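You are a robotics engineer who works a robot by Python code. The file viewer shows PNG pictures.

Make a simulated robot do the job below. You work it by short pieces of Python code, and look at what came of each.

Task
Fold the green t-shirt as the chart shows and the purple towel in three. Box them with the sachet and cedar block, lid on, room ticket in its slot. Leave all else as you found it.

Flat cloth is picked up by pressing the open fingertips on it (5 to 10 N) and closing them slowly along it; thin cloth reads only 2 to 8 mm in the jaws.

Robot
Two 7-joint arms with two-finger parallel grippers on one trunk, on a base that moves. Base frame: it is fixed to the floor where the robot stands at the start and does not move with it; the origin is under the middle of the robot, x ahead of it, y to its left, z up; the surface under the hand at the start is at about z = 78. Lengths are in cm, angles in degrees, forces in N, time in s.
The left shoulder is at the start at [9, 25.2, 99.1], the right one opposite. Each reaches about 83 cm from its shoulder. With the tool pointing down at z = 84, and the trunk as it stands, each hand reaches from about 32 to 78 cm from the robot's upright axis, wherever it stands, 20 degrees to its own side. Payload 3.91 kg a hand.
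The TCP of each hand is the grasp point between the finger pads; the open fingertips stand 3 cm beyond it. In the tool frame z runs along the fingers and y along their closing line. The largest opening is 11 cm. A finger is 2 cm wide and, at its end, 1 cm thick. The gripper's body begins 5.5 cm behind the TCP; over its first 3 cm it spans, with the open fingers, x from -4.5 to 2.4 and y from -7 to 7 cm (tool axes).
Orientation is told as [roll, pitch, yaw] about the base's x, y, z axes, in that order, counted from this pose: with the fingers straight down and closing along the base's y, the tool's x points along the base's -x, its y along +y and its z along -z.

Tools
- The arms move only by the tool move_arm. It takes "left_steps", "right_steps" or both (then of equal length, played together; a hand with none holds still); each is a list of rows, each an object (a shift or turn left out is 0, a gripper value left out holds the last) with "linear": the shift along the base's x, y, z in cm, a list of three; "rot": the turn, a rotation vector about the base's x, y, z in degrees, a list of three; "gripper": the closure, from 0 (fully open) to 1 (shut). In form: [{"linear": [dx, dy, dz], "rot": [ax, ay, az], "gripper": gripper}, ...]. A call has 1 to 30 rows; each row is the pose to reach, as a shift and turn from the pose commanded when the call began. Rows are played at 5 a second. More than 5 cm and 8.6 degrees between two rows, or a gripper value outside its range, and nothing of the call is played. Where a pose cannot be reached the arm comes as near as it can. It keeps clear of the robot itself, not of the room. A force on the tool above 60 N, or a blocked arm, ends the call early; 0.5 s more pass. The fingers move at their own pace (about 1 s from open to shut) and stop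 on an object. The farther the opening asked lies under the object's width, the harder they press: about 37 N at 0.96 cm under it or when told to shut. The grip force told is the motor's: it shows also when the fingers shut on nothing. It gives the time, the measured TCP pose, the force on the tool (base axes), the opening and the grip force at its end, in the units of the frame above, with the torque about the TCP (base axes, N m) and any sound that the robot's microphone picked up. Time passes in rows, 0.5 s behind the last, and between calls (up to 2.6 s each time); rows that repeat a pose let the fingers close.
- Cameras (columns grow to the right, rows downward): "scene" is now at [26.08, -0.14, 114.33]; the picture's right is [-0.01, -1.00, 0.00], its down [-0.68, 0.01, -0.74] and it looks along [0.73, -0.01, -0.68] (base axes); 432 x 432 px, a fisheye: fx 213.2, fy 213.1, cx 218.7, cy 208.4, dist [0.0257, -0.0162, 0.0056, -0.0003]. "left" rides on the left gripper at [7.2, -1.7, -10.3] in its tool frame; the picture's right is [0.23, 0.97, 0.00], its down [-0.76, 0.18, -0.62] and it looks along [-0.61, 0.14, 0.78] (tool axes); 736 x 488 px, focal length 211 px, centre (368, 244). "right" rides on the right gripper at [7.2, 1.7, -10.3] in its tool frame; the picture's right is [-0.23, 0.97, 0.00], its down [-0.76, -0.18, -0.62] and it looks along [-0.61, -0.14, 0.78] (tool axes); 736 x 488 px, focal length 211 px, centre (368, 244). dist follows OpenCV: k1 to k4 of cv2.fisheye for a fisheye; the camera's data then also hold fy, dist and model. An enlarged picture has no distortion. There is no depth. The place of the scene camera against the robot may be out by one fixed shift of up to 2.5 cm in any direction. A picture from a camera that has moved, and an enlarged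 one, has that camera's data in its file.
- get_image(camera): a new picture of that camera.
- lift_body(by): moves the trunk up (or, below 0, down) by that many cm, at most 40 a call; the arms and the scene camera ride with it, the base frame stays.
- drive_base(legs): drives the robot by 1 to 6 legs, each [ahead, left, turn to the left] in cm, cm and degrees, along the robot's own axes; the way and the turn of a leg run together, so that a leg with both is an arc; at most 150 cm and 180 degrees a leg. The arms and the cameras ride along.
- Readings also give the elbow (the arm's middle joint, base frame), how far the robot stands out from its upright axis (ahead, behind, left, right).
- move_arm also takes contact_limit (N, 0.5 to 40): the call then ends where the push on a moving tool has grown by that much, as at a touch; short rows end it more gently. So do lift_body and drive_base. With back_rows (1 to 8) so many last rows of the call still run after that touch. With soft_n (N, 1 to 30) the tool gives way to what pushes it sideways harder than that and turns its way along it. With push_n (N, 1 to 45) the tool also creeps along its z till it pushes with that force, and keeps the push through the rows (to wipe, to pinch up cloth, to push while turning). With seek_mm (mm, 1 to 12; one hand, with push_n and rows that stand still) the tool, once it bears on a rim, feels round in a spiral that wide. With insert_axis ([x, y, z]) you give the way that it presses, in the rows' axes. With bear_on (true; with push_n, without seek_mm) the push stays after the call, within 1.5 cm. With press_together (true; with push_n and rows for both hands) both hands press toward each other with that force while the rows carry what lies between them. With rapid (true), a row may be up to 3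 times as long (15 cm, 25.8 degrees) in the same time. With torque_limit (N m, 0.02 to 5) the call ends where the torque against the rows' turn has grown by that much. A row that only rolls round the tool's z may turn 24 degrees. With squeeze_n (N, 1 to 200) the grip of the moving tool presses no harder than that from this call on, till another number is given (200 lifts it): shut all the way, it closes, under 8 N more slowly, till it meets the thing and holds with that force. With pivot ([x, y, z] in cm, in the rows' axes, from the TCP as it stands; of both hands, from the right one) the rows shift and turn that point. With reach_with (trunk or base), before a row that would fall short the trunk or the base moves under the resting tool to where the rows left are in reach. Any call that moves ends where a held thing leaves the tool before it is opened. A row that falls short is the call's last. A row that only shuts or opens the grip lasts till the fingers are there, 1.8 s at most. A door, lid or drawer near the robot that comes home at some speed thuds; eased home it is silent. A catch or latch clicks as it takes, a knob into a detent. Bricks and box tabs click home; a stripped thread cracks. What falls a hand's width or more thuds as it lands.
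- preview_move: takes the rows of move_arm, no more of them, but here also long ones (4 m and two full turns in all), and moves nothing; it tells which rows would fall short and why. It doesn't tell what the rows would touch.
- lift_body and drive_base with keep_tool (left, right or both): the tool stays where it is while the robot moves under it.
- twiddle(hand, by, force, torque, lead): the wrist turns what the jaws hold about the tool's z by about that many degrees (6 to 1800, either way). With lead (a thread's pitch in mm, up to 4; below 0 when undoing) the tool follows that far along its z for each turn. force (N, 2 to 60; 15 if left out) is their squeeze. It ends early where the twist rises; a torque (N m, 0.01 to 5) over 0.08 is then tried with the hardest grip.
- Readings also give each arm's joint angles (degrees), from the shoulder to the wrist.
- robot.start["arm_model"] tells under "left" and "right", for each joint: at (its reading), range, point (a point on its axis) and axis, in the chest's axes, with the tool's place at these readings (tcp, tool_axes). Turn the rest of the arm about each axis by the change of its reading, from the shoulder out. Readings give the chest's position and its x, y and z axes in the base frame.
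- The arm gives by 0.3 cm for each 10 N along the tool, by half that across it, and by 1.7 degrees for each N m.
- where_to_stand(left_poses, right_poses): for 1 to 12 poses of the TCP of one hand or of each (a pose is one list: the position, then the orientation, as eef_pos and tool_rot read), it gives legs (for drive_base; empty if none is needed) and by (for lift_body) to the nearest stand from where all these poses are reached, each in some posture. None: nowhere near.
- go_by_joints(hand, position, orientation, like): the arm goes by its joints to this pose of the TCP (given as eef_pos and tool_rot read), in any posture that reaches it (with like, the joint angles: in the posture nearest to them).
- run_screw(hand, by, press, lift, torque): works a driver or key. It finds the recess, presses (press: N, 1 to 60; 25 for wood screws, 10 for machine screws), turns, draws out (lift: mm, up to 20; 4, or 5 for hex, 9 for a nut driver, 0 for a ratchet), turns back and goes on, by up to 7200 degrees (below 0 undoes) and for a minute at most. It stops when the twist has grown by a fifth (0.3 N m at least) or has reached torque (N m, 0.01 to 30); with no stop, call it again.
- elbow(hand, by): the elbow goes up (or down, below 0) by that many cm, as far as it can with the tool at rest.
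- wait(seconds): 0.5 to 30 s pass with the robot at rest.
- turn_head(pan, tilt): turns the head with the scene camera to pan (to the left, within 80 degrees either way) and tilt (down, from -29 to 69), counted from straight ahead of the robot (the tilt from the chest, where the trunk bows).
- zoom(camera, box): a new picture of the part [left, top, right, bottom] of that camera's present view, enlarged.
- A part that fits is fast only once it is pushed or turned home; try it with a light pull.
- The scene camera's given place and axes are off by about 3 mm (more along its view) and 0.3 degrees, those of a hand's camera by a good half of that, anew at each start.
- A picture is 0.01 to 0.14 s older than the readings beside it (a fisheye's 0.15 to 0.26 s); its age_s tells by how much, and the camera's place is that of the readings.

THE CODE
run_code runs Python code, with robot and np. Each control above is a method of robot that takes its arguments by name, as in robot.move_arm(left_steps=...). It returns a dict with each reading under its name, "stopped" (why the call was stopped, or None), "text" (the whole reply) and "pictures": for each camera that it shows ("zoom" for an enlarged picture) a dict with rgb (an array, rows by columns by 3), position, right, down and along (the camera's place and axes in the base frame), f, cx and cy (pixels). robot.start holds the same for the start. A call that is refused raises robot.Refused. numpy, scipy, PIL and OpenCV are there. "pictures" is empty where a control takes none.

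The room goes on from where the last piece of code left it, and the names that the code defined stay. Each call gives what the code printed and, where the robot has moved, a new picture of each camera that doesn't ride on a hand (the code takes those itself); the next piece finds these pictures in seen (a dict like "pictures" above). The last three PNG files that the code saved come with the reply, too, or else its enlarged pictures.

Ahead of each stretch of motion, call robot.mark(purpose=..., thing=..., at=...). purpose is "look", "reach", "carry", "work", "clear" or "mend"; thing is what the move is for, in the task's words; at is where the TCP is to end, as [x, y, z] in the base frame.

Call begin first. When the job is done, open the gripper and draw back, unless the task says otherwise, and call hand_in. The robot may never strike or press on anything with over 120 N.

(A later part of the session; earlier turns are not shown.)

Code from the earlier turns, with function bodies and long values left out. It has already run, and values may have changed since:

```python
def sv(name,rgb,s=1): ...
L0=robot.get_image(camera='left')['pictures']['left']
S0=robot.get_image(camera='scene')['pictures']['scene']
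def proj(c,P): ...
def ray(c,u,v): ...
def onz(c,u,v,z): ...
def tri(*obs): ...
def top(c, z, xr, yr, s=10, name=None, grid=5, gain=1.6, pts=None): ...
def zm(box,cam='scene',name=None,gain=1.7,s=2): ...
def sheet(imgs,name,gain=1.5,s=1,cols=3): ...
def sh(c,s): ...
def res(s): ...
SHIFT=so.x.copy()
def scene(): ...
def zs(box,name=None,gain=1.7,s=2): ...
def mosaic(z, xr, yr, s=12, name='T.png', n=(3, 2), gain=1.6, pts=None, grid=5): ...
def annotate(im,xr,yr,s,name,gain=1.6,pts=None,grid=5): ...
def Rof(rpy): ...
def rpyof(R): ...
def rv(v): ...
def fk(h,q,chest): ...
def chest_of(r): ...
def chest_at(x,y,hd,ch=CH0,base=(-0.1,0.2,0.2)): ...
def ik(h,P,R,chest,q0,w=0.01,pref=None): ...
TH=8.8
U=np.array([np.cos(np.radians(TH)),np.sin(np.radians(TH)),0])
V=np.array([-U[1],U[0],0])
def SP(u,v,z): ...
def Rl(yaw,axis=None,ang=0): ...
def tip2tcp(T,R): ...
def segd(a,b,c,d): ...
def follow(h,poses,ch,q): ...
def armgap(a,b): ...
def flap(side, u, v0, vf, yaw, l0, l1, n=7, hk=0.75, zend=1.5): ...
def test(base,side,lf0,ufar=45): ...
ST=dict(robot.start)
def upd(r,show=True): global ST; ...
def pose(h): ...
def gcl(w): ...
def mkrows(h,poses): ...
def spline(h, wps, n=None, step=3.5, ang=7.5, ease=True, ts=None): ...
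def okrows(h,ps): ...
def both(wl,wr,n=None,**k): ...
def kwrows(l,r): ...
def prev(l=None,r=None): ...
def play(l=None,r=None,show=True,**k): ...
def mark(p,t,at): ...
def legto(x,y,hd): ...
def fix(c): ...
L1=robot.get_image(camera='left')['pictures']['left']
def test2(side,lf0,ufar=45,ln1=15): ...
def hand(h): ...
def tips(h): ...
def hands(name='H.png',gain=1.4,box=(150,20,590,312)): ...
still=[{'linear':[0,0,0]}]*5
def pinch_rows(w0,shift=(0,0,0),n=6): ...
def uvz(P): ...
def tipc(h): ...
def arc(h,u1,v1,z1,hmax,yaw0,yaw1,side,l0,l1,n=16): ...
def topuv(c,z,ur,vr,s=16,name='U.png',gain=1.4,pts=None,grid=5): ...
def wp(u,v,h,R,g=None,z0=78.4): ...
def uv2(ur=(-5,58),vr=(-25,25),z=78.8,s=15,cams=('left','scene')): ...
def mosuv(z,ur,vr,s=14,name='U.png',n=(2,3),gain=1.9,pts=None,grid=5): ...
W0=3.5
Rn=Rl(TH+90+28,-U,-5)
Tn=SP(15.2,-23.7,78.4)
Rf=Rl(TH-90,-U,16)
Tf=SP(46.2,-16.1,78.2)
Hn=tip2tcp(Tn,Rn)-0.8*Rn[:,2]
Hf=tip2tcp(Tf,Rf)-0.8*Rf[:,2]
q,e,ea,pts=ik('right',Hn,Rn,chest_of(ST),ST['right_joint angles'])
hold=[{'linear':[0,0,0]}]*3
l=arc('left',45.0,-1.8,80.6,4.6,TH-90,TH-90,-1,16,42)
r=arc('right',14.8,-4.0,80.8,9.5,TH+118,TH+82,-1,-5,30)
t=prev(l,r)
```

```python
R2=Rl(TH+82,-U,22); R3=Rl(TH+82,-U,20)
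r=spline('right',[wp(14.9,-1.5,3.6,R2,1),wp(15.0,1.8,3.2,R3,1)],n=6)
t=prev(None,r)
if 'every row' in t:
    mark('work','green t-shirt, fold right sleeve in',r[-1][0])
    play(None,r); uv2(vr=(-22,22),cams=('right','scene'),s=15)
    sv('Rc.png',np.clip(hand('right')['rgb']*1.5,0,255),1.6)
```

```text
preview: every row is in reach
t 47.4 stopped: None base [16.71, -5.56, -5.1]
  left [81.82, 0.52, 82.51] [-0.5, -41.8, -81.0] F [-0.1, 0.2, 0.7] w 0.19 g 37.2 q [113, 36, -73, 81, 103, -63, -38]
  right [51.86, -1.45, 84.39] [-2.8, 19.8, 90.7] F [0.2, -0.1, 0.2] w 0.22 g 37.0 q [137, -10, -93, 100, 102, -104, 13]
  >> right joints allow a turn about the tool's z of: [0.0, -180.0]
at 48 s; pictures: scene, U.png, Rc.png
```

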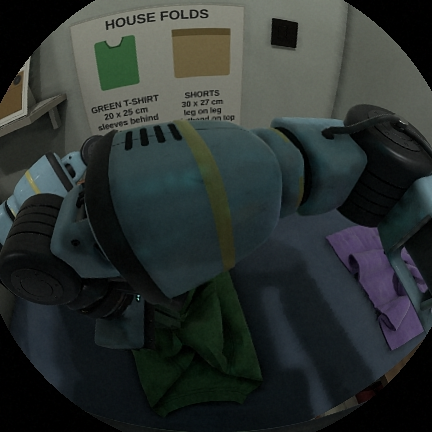

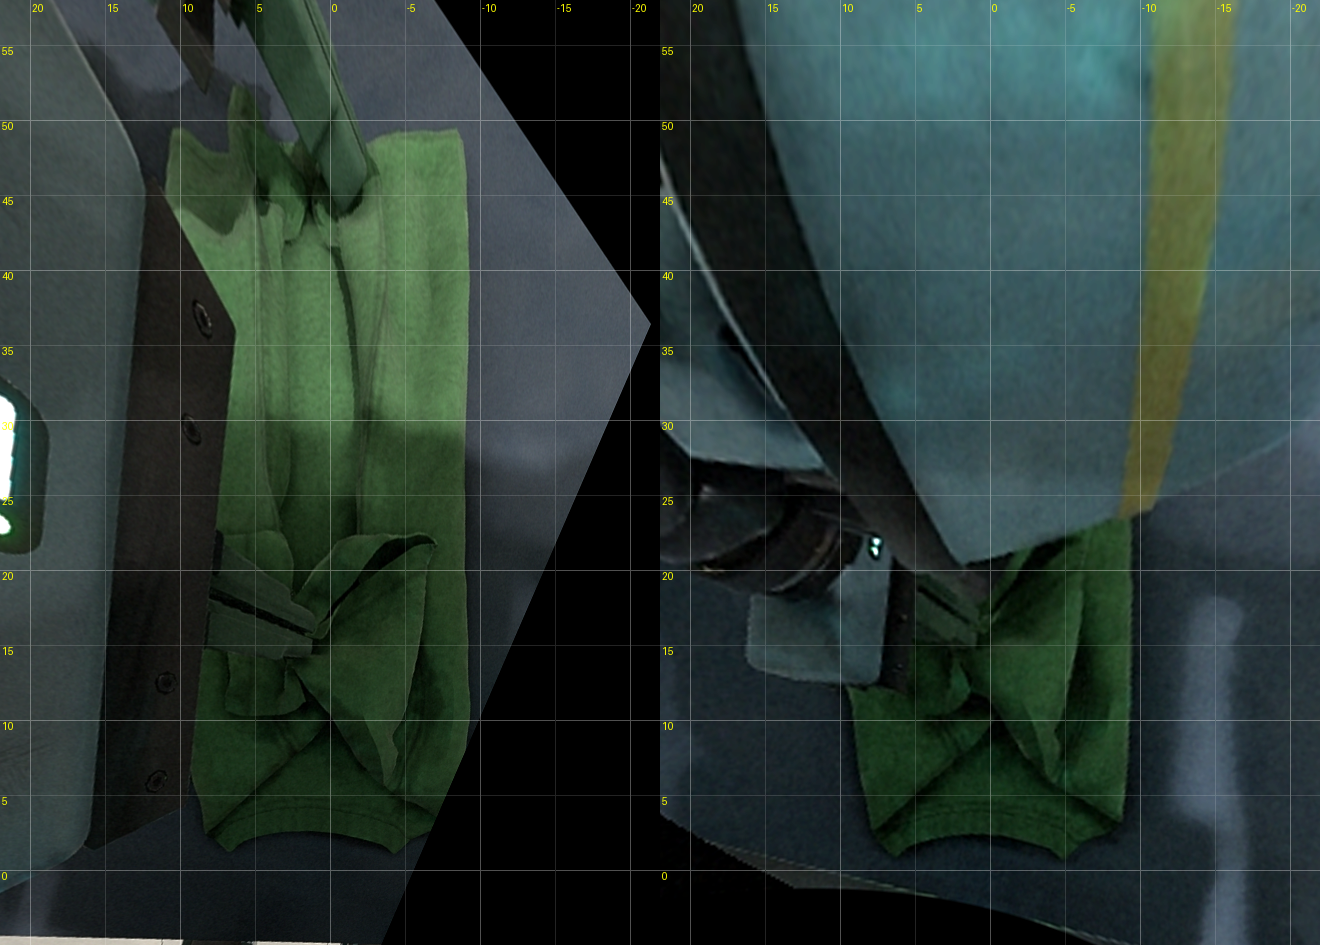

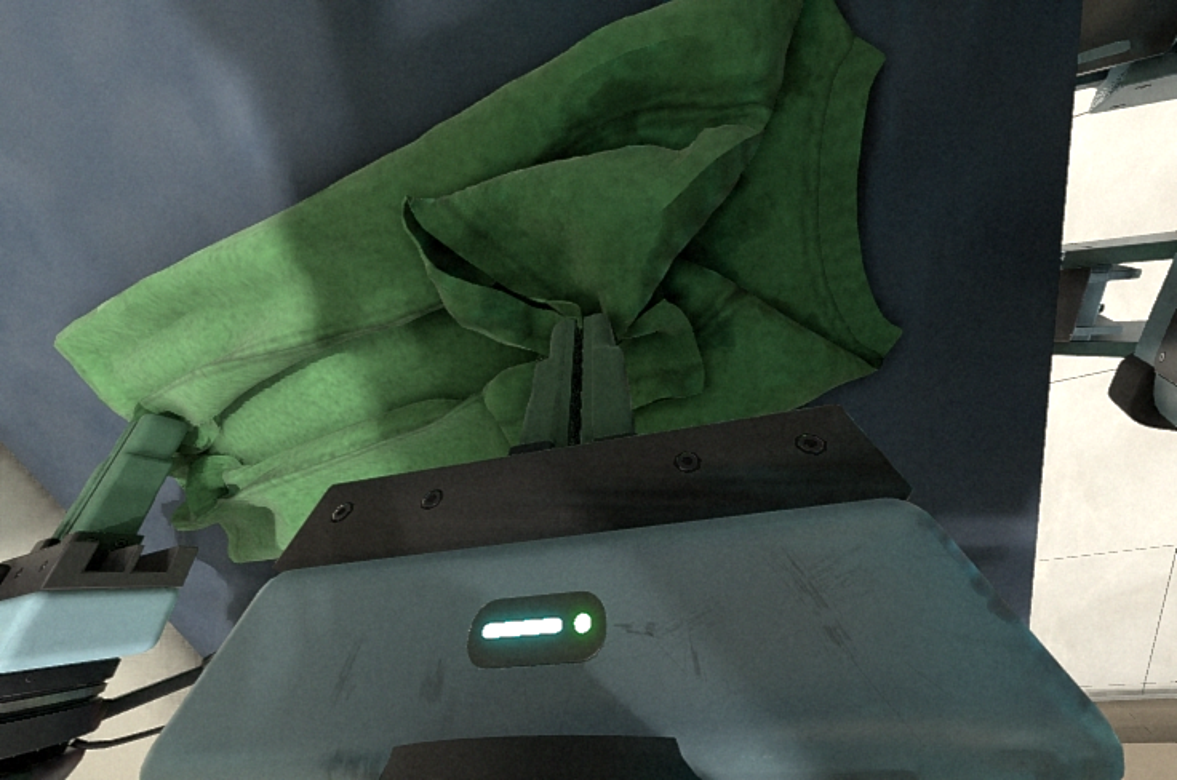

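```python
RL=pose('left')[1]; RR=pose('right')[1]; g=gcl(4)
l=[wp(45,-1.6,1.9,RL,1),wp(45,-1.5,1.8,RL,gcl(2)),wp(45,-1.4,1.8,RL,gcl(3.5)),wp(45,-1.2,2.0,RL,g)]
r=[wp(15,2.2,2.4,RR,1),wp(15,2.4,2.0,RR,gcl(2)),wp(15,2.4,2.0,RR,gcl(3.5)),wp(15,2.5,2.4,RR,g)]
l+= [wp(45,0.8,4.5,Rl(TH-90,-U,37),g),wp(44.7,3.5,7,Rl(TH-90,-U,30),g),wp(44.3,6,9,Rl(TH-90,-U,23),g),wp(44,8,10,Rl(TH-90,-U,16),g),wp(43.5,9.3,10.5,Rl(TH-90,-U,9),g),wp(43.2,10,10.6,Rl(TH-90,-U,4),g),wp(43,10.2,10.6,Rl(TH-90),g),wp(43,10.2,10.6,Rl(TH-90),g)]
r+= [wp(15,2.8,5.5,Rl(TH+83,-U,17),g),wp(16,2,9,Rl(TH+84,-U,13),g),wp(19,-0.5,11,Rl(TH+86,-U,9),g),wp(22.5,-3,11.5,Rl(TH+88,-U,5),g),wp(26.5,-5.5,11.5,Rl(TH+89,-U,2),g),wp(30.5,-7.5,11.3,Rl(TH+90),g),wp(34,-8.7,11,Rl(TH+90),g),wp(36,-9,11,Rl(TH+90),g)]
print(okrows('left',l),okrows('right',r))
t=prev(l,r)
if 'every row' in t:
    mark('clear','green t-shirt',l[-1][0])
    play(l,r,show=False)
    mark('reach','green t-shirt, hem',SP(47,8,81.5))
    upd(robot.drive_base(legs=[legto(17.6,-7.5,7.5)],keep_tool='both'))
    mosuv(78.8,(-5,58),(-22,22),15)
    zz=hands(box=(0,0,736,488))
```

```text
True True
preview: every row is in reach
t 52.9 stopped: None base [17.69, -7.29, 7.2]
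  left [78.55, 9.9, 91.97] [-0.3, 0.1, -81.3] F [-0.2, 0.3, 0.4] w 4.0 g 0.1 q [135, 15, -84, 65, 95, -101, -38]
  right [74.51, -10.09, 92.4] [0.0, 0.3, 98.3] F [0.0, 0.2, 0.0] w 3.97 g 0.1 q [138, 23, -87, 85, 101, -99, -28]
H.png tile 736 488
at 53 s; pictures: scene, U.png, H.png
```

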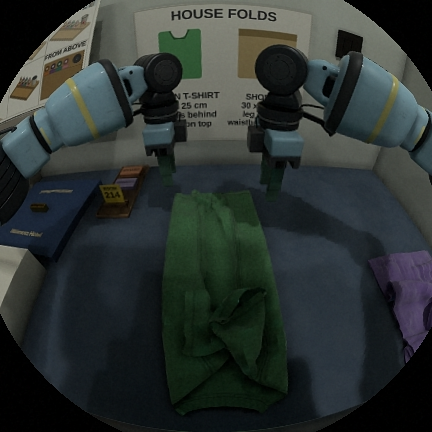

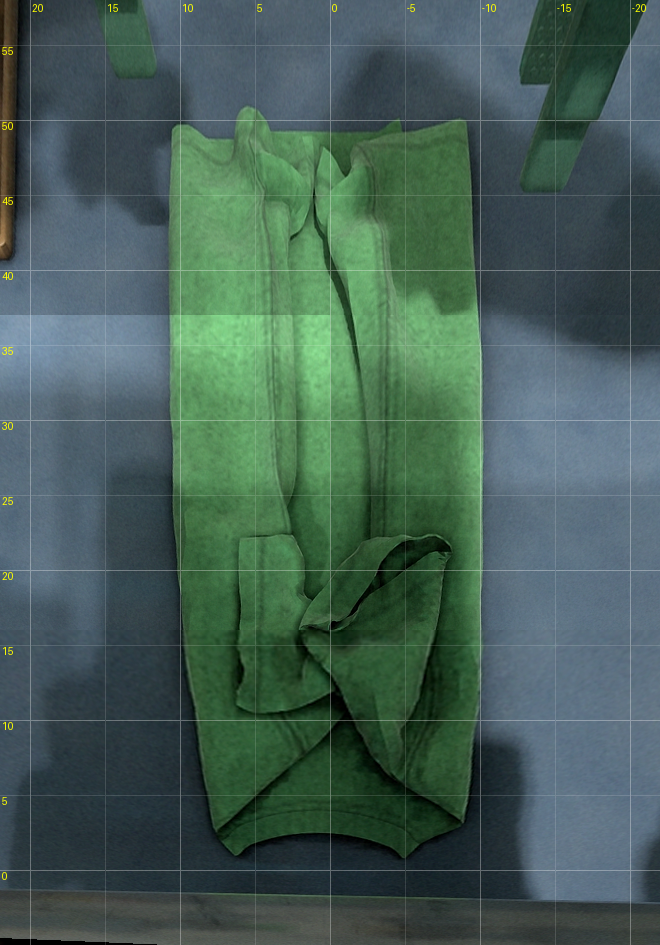

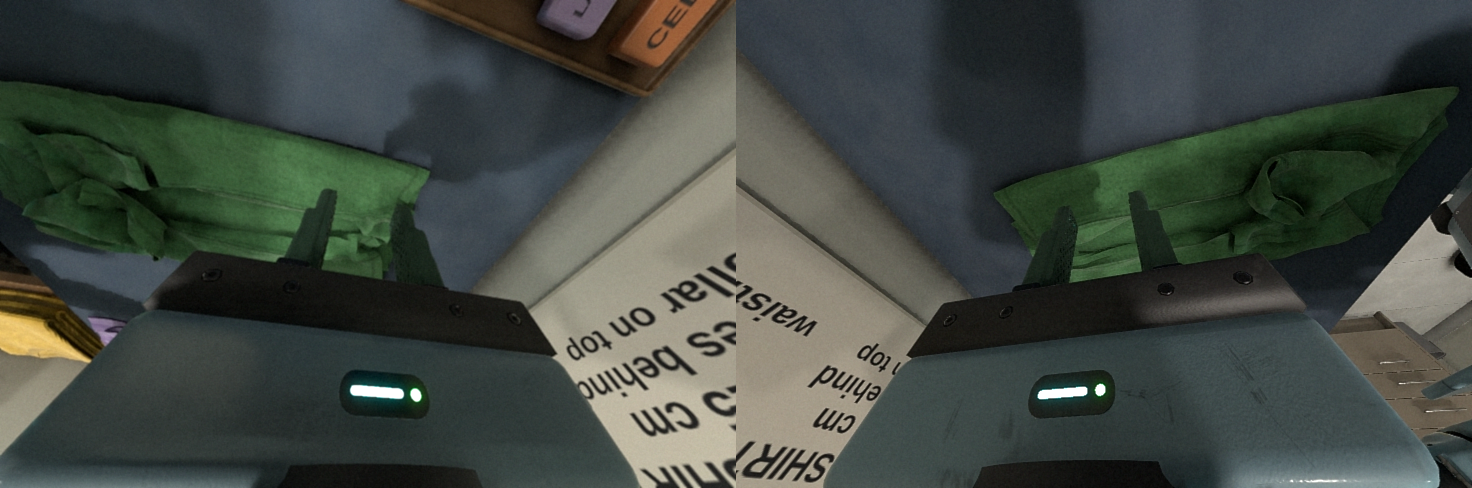

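```python
za=zm([470,100,700,280],'right'); zb=zm([0,100,230,280],'left'); zc=zs([195,270,295,370]); zd=zs([165,175,265,240])
sheet([za,zb],'a.png',gain=1.7,s=1.2); sheet([zc,zd],'b.png',gain=2,s=1.8)
```

```text
a.png tile 883 585
b.png tile 777 777
at 53 s; pictures: a.png, b.png
```

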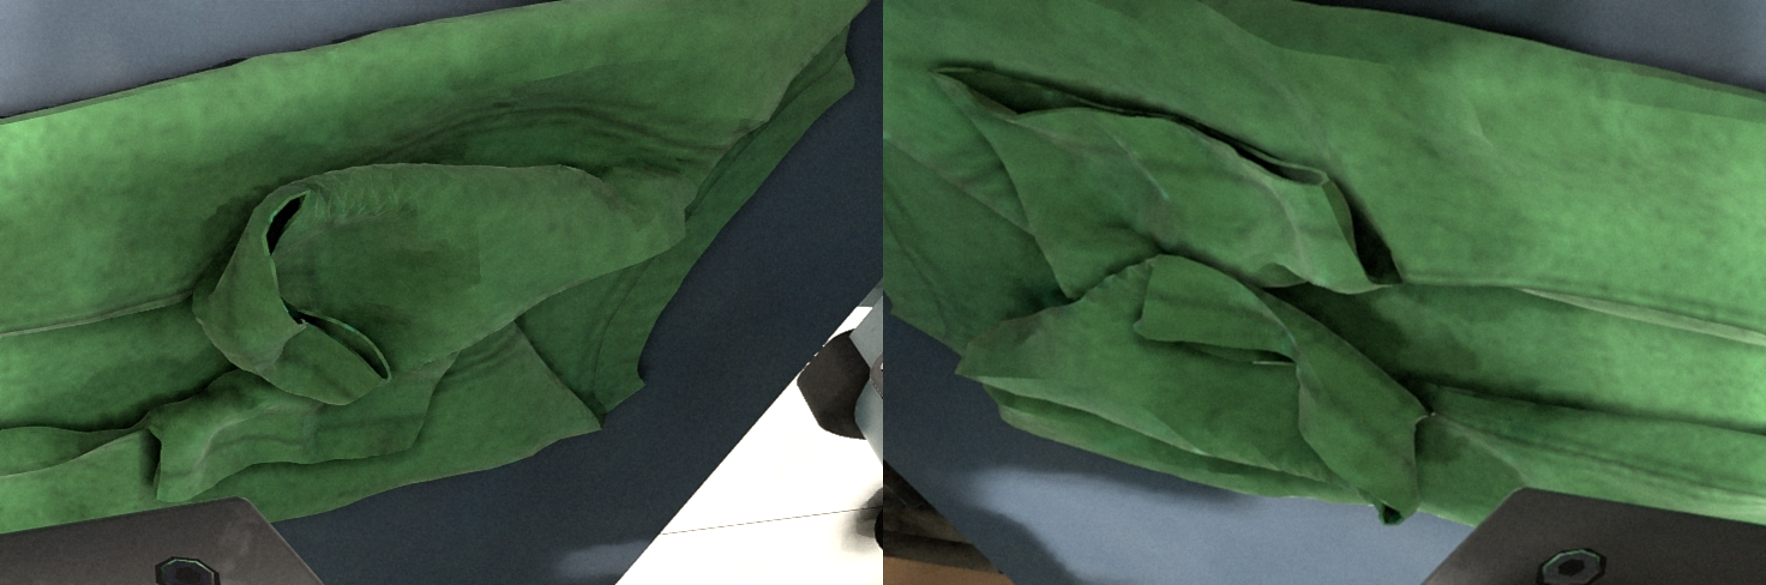

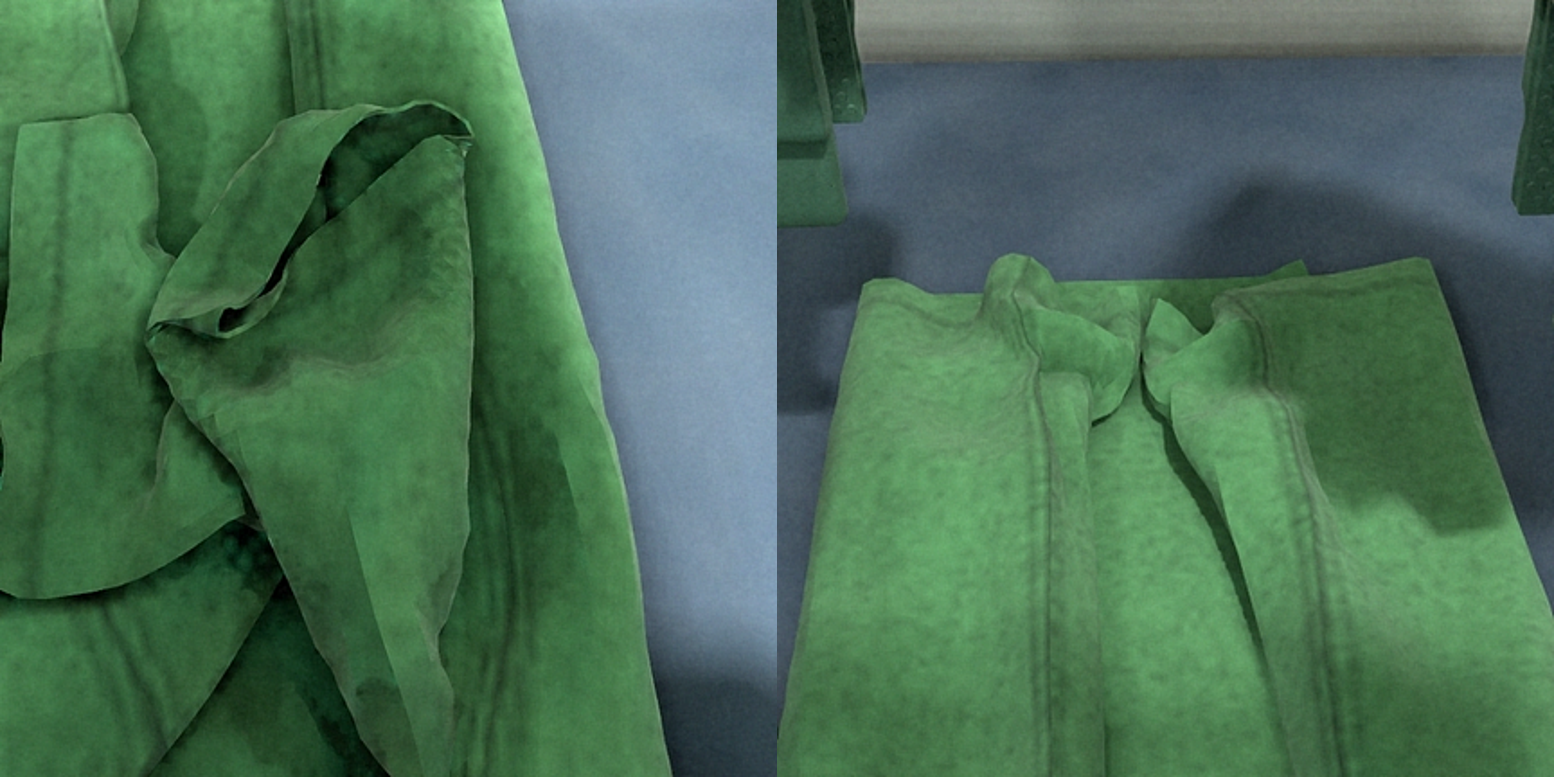

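```python
for nm,ob in dict(cuffR=[(za,305/1.2,190/1.2),(zb,(1390-883)/1.2,523/1.2),(zc,468/1.8,135/1.8)],
   cuffL=[(za,385/1.2,382/1.2),(zb,(1150-883)/1.2,258/1.2),(zc,150/1.8,332/1.8)],
   lsl=[(za,157/1.2,498/1.2),(zb,(1325-883)/1.2,173/1.2),(zc,20/1.8,125/1.8)]).items():
    P,e=tri(*ob); print(nm,uvz(P).round(1),np.round(e,2))
# box corners from the early left-hand pictures
for nm,ob in dict(topFR=[(L0,321/1.6,330/1.6),(L1,166/1.5,196/1.5)],topFL=[(L0,712/1.6,366/1.6),(L1,609/1.5,338/1.5)],
  botFR=[(L0,376/1.6,288/1.6),(L1,262/1.5,175/1.5)],botFL=[(L0,702/1.6,316/1.6),(L1,598/1.5,296/1.5)]).items():
    P,e=tri(*ob); print(nm,P.round(1),np.round(e,2))
top(L1,86.3,(20,70),(25,80),12,'a.png',gain=1.1)
top(fix(S0) if False else sh(S0,SHIFT),86.3,(20,70),(25,80),12,'b.png',gain=1.4);
```

```text
cuffR [19.5 -6.8 82.6] [0.42 0.41 0.18]
cuffL [14.8  2.  81.4] [0.44 0.57 0.52]
lsl [21.1  6.2 80.8] [0.37 0.55 0.43]
topFR [56.  36.  86.3] [0.06 0.06]
topFL [55.1 69.2 81.2] [0.47 0.47]
botFR [55.9 36.2 78.2] [0.04 0.04]
botFL [52.5 67.5 77.1] [0.21 0.21]
at 53 s; pictures: a.png, b.png
```

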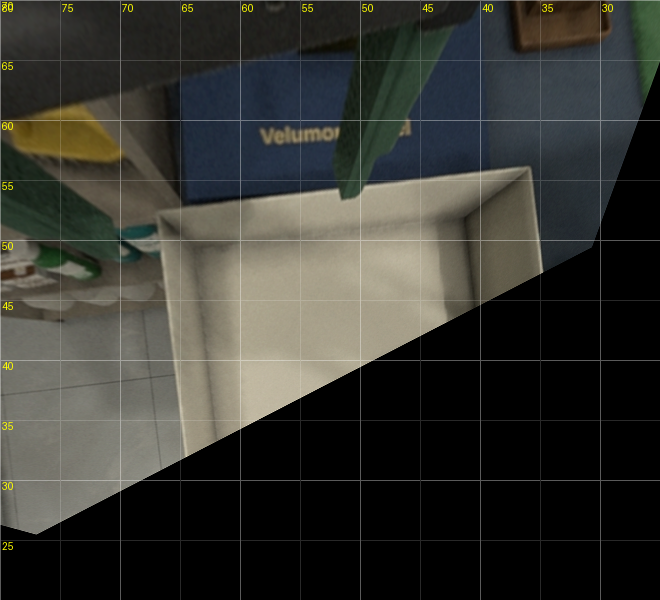

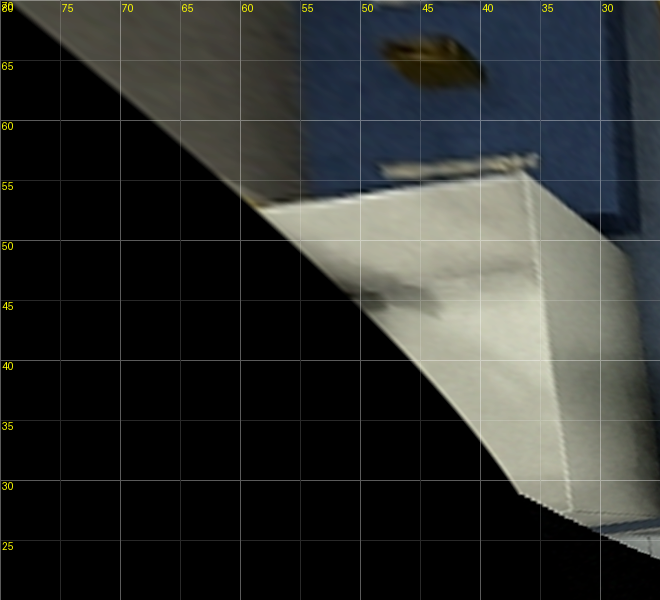

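```python
W0=5.0
RLh=Rl(TH-90,V,5); RRh=Rl(TH+90,V,5)
print(RLh[:,2].round(2))
wl=[wp(47,8.6,6,RLh,gcl(W0)),wp(48.3,8.0,2.2,RLh,gcl(W0))]
wr=[wp(44.5,-7.5,7,RRh,gcl(W0)),wp(48.3,-6.9,1.8,RRh,gcl(W0))]
l,r=both(wl,wr)
t=prev(l+[wp(48.5,8,-0.3,RLh)],r+[wp(48.5,-6.9,-0.5,RRh)])
if 'every row' in t:
    mark('reach','green t-shirt, hem',l[-1][0])
    play(l,r); print([uvz(p).round(1) for p in tips('left')+tips('right')])
    zz=hands()
    uv2(ur=(38,58),vr=(-14,14),z=78.2,s=26,cams=('left','right'))
```

```text
[-0.09 -0.01 -1.  ]
preview: every row is in reach
t 54.4 stopped: None base [17.69, -7.3, 7.3]
  left [84.2, 8.7, 83.52] [-5.0, 0.1, -81.4] F [0.1, 0.2, 0.6] w 5.0 g 0.1 q [128, -3, -86, 28, 90, -98, -58]
  right [86.5, -5.98, 83.14] [5.0, 0.0, 98.7] F [-0.1, 0.4, 0.1] w 4.97 g 0.1 q [128, -6, -90, 21, 93, -97, -64]
  >> left joints allow a turn about the tool's z of: [110.0, -230.0] | right joints allow a turn about the tool's z of: [230.0, -100.0]
[array([45.7,  8. , 80.7]), array([50.7,  8. , 80.3]), array([50.7, -6.9, 79.9]), array([45.8, -6.9, 80.4])]
H.png tile 736 488
at 54 s; pictures: scene, H.png, U.png
```

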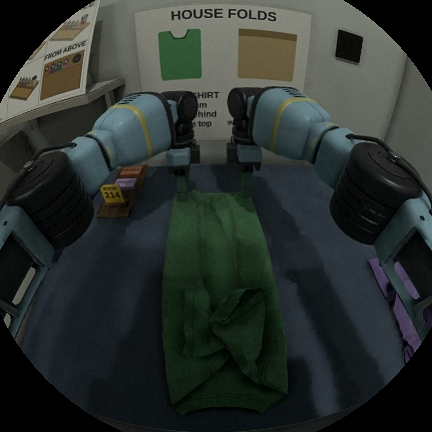

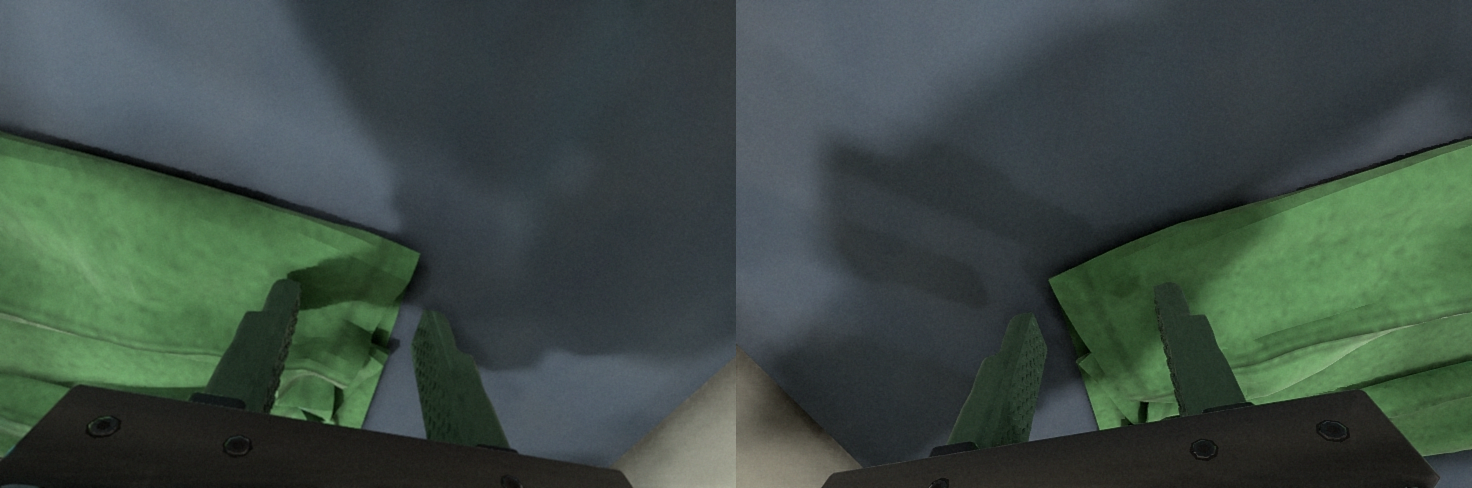

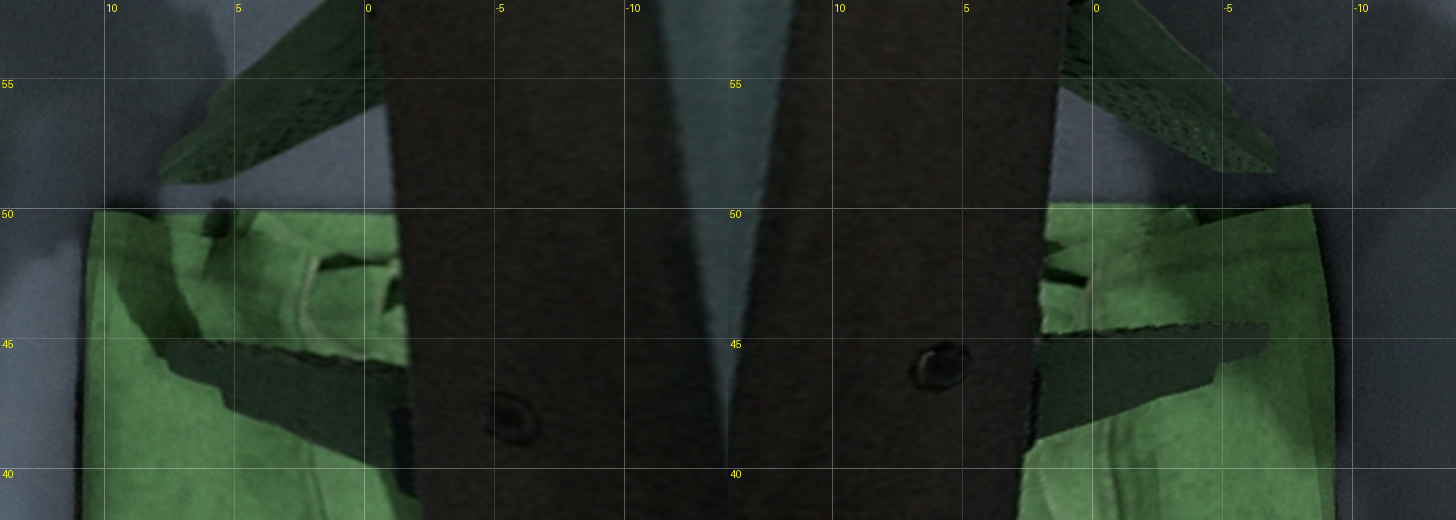

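```python
mark('work','green t-shirt, pinch hem',SP(46.3,8,81.5))
st7=[{'linear':[0,0,0]}]*6
r_=upd(robot.move_arm(left_steps=st7,right_steps=st7,push_n=7))
print([uvz(p).round(2) for p in tips('left')+tips('right')])
za=[robot.zoom(camera=h,box=[230,110,510,296])['pictures']['zoom'] for h in('left','right')]
if min(ST['left_wrist_force'][2],ST['right_wrist_force'][2])>4:
    pr=pinch_rows(5.0,-1.9*U,7); pr=pr+[pr[-1]]
    r_=upd(robot.move_arm(left_steps=pr,right_steps=pr,push_n=7))
zb=[robot.zoom(camera=h,box=[230,110,510,296])['pictures']['zoom'] for h in('left','right')]
sheet(za+zb,'H.png',cols=2)
```

```text
t 56.1 stopped: None base [17.69, -7.3, 7.3]
  left [84.06, 8.75, 81.9] [-5.0, 0.0, -81.3] F [0.3, 0.0, 0.3] w 5.0 g 0.0 q [126, -1, -86, 31, 90, -96, -56]
  right [86.42, -6.01, 81.48] [4.9, 0.1, 98.7] F [0.2, 0.1, 0.1] w 4.97 g 0.0 q [127, -5, -90, 24, 92, -95, -62]
  >> left joints allow a turn about the tool's z of: [110.0, -230.0] | right joints allow a turn about the tool's z of: [230.0, -110.0]
[array([45.61,  8.05, 79.13]), array([50.59,  8.04, 78.69]), array([50.65, -6.91, 78.28]), array([45.7, -6.9, 78.7])]
H.png tile 736 488
at 56 s; pictures: scene, H.png
```

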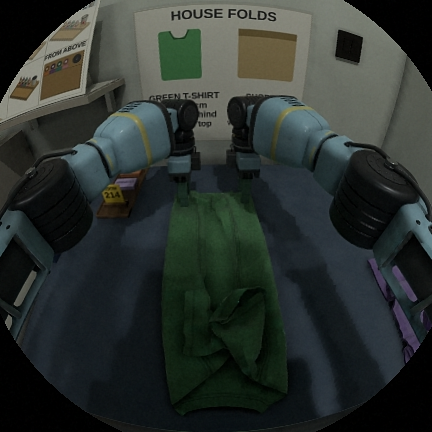

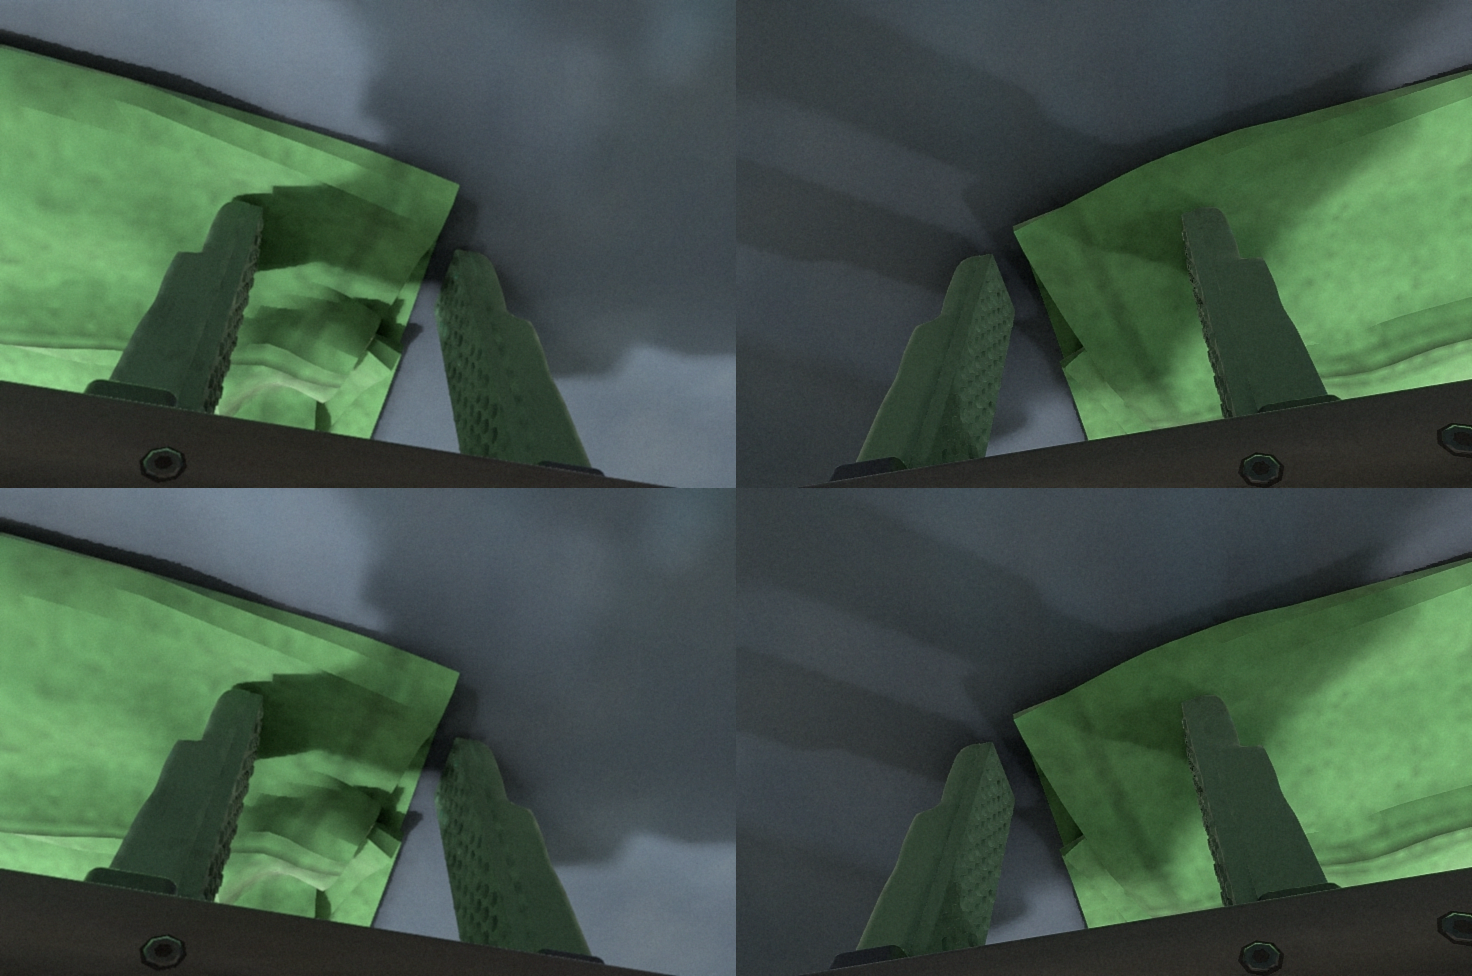

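```python
def press(hs=('left','right'),n=4,f=7,tries=3):
    for k in range(tries):
        kw={h+'_steps':[{'linear':[0,0,0]}]*n for h in hs}
        upd(robot.move_arm(push_n=f,**kw),show=False)
        F=[-(pose(h)[1][:,2]@np.array(ST[h+'_wrist_force'])) for h in hs]
        print('press',np.round(F,1),[uvz(p).round(2) for h in hs for p in tips(h)])
        if min(F)>0.6*f: return True
        n=3
    return False
def near2(name='H.png',extra=()):
    zb=[robot.zoom(camera=h,box=[230,110,510,296])['pictures']['zoom'] for h in('left','right')]
    if name: sheet(list(extra)+zb,name,cols=2)
    return zb
ok=press()
za=near2(None)
if ok:
    pr=pinch_rows(5.0,-1.9*U,7); pr=pr+[pr[-1]]
    r_=upd(robot.move_arm(left_steps=pr,right_steps=pr,push_n=7))
near2(extra=za);
```

```text
press [6.8 6.5] [array([45.64,  8.05, 79.06]), array([50.59,  8.04, 78.67]), array([50.58, -6.86, 77.82]), array([45.66, -6.86, 78.2 ])]
t 59.5 stopped: None base [17.7, -7.3, 7.3]
  left [82.22, 8.43, 81.73] [-4.7, -0.1, -81.0] F [3.1, 0.8, 7.0] w 0.51 g 5.6 q [125, 5, -85, 45, 89, -96, -48]
  right [84.52, -6.22, 80.91] [4.8, -0.2, 99.1] F [2.9, 1.2, 7.1] w 0.54 g 4.2 q [126, 3, -89, 41, 92, -94, -53]
  >> left joints allow a turn about the tool's z of: [120.0, -220.0] | right joints allow a turn about the tool's z of: [220.0, -120.0]
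H.png tile 736 488
at 60 s; pictures: scene, H.png
```

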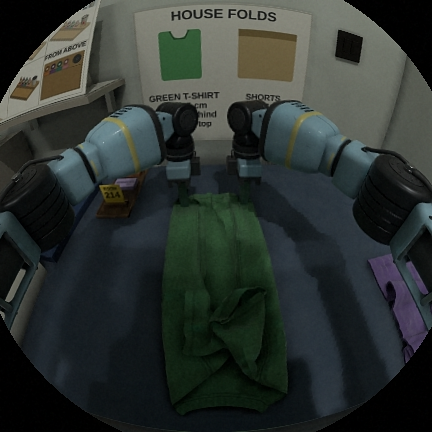

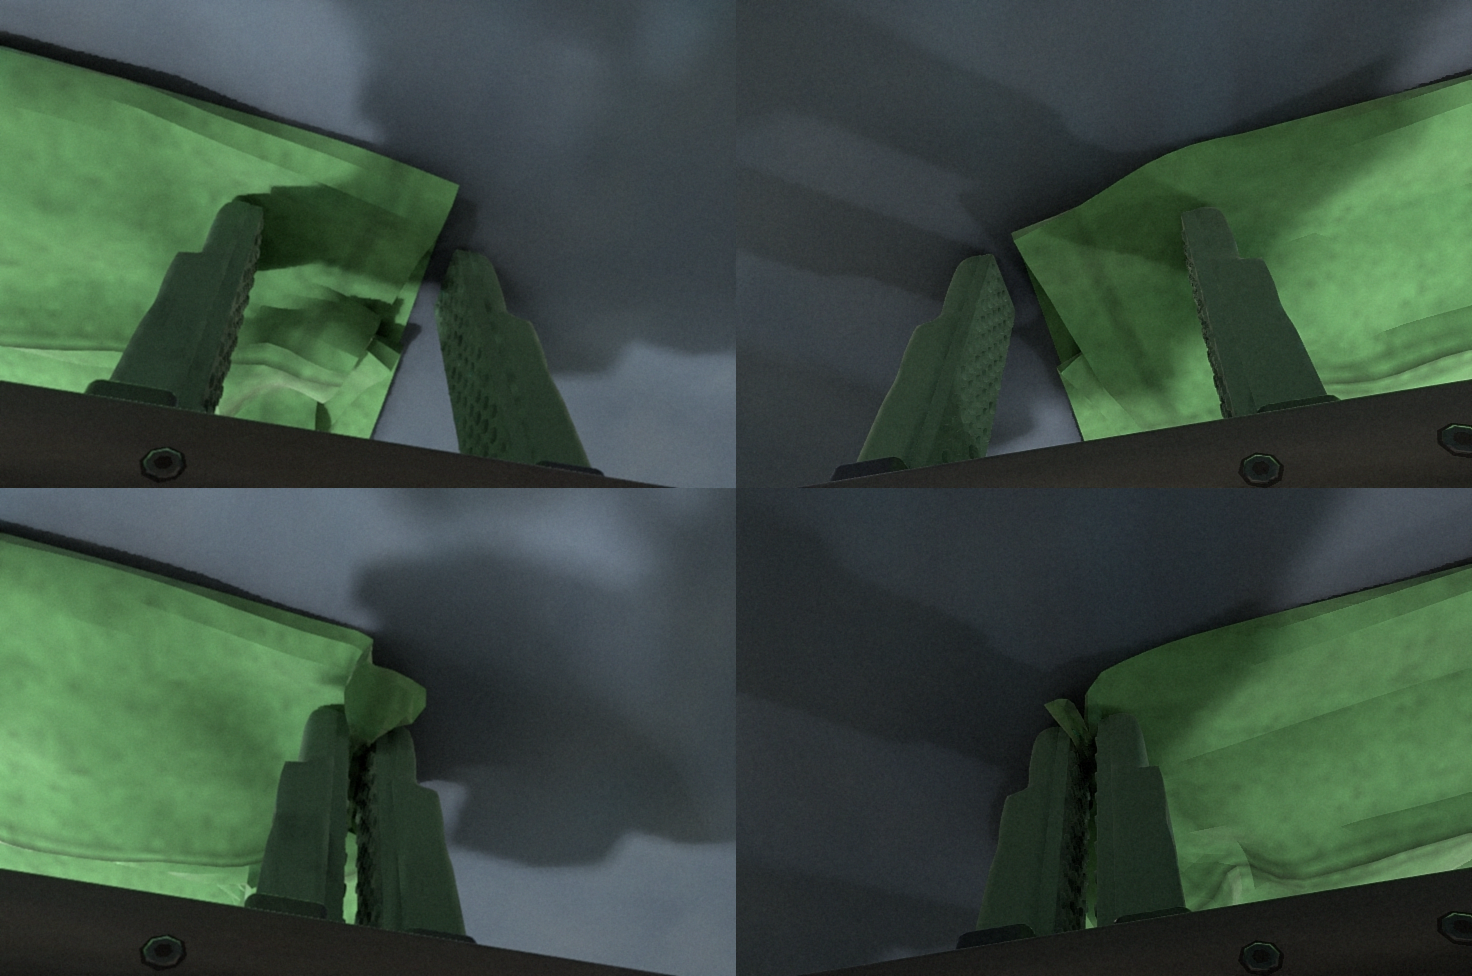

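```python
ul,vl,zl=uvz(tipc('left')); ur_,vr_,zr=uvz(tipc('right')); print(ul,vl,zl,ur_,vr_,zr)
def RLp(a): return Rl(TH-90,V,a)
def RRp(a): return Rl(TH+90,V,a)
way=[(45.6,3,4),(43,8.5,2),(38.5,13.5,0),(33,16.3,0)]
l,r=both([wp(u,8.2,h,RLp(a),1,78.7) for u,h,a in way],[wp(u,-7.1,h,RRp(a),1,78.0) for u,h,a in way],n=10)
t=prev(l,r)
if 'every row' in t:
    mark('work','green t-shirt, fold hem to collar',l[-1][0])
    play(l,r)
    zz=hands(box=(0,0,736,488)); zs([140,120,300,330],'a.png',gain=2)
```

```text
46.24715452488143 8.005469571493133 78.74009239344137 46.27354838603898 -6.808746555024638 77.920539635178
preview: every row is in reach
t 62.0 stopped: None base [17.69, -7.3, 7.3]
  left [68.77, 6.5, 97.7] [-0.1, 0.3, -81.3] F [0.3, -0.2, -0.1] w 0.35 g 34.6 q [143, 21, -84, 88, 106, -103, -19]
  right [71.1, -8.74, 97.02] [0.3, 0.1, 98.5] F [0.2, 0.8, -0.1] w 0.32 g 30.0 q [142, 22, -84, 88, 105, -103, -22]
  >> left joints allow a turn about the tool's z of: [150.0, -200.0] | right joints allow a turn about the tool's z of: [200.0, -150.0]
H.png tile 736 488
at 62 s; pictures: scene, H.png, a.png
```

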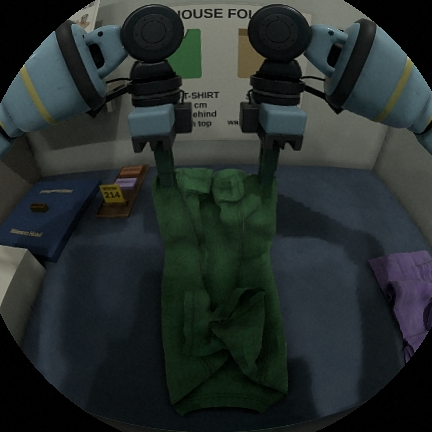

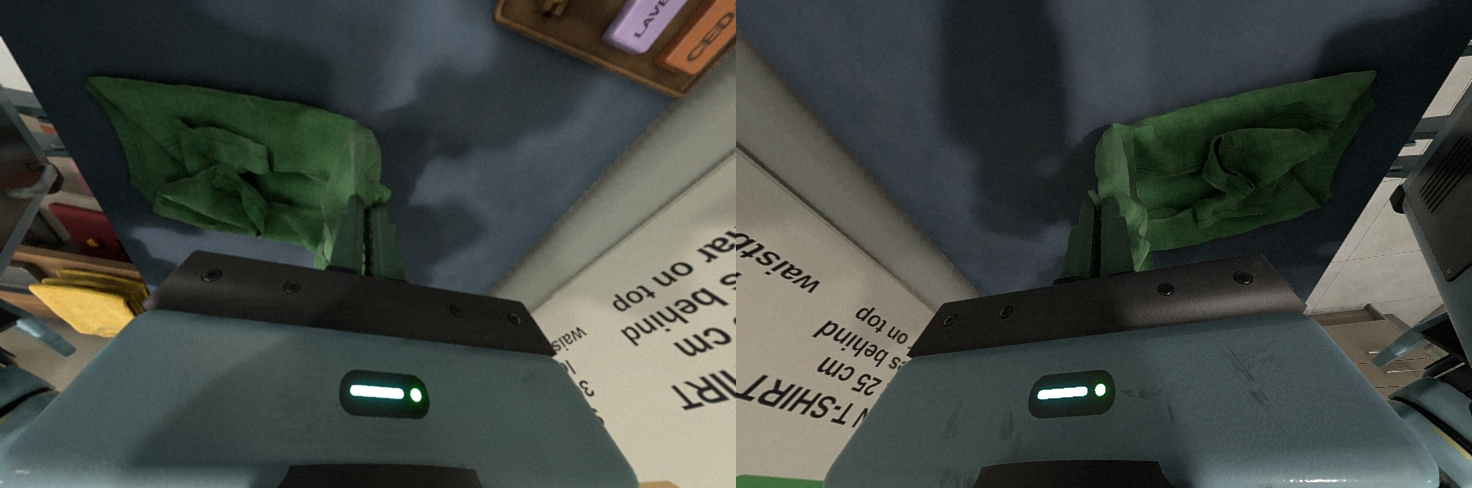

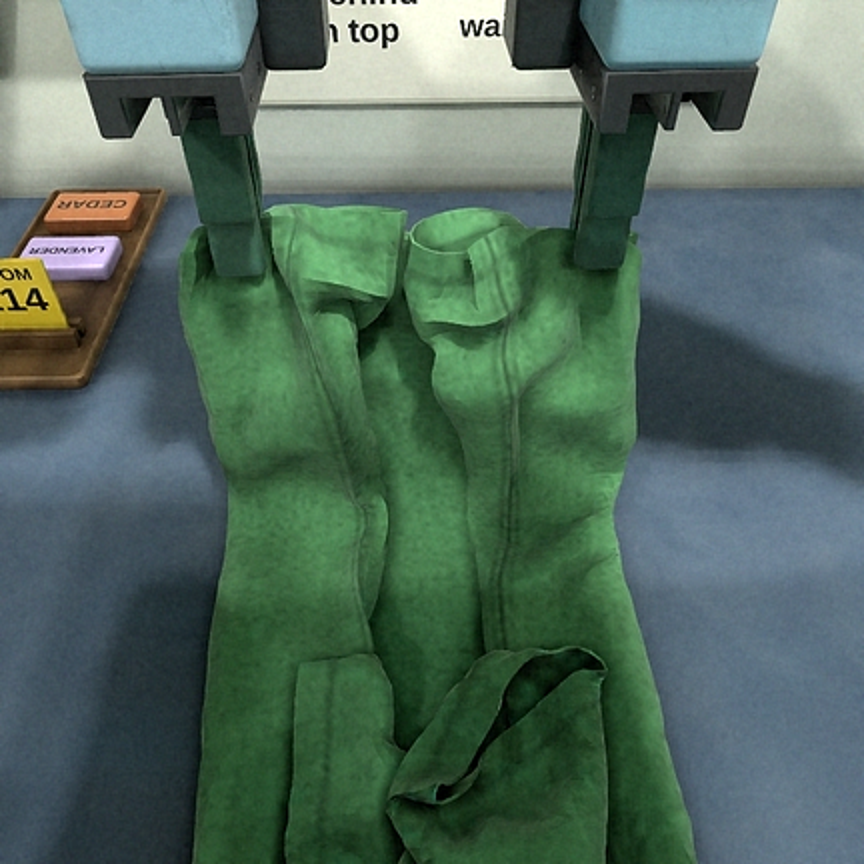

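```python
bx,by,bh=ST['robot x, y, heading']
mark('work','green t-shirt, fold hem to collar',SP(9,8,84.5))
upd(robot.drive_base(legs=[legto(bx-12*U[0],by-12*U[1],bh)]))
print(uvz(tipc('left')),uvz(tipc('right')))
way=[(16,13,-4),(11.8,8.3,-9),(9.3,3.8,-14)]
l,r=both([wp(u,8.2,h,RLp(a),1,78.6) for u,h,a in way],[wp(u,-7.1,h,RRp(a),1,78.1) for u,h,a in way],n=9)
t=prev(l,r)
if 'every row' in t:
    play(l,r)
    mosuv(79.3,(-8,35),(-22,22),18,n=(2,2))
    zz=hands(box=(0,0,736,488))
```

```text
t 63.8 stopped: None base [5.33, -9.12, 7.4]
  left [56.78, 4.75, 97.68] [-0.1, 0.2, -81.2] F [0.4, -0.5, 0.0] w 0.35 g 34.7 q [143, 21, -84, 88, 106, -103, -19]
  right [59.13, -10.44, 97.01] [0.3, 0.1, 98.7] F [-0.1, 0.8, 0.1] w 0.32 g 30.7 q [142, 22, -84, 88, 105, -103, -22]
[20.78419645  8.27729714 94.68002285] [20.77219727 -7.10908911 94.01004569]
preview: every row is in reach
t 66.2 stopped: None base [5.29, -9.13, 7.4]
  left [44.74, 2.83, 85.26] [13.8, -0.2, -81.1] F [0.4, -0.5, 0.3] w 0.35 g 37.1 q [137, 27, -91, 129, 86, -90, 14]
  right [47.08, -12.26, 84.78] [-14.0, 0.2, 98.6] F [0.1, 0.4, 0.3] w 0.3 g 36.6 q [135, 30, -91, 130, 84, -90, 10]
  >> left joints allow a turn about the tool's z of: [180.0, -160.0] | right joints allow a turn about the tool's z of: [160.0, -180.0]
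H.png tile 736 488
at 69 s; pictures: scene, U.png, H.png
```

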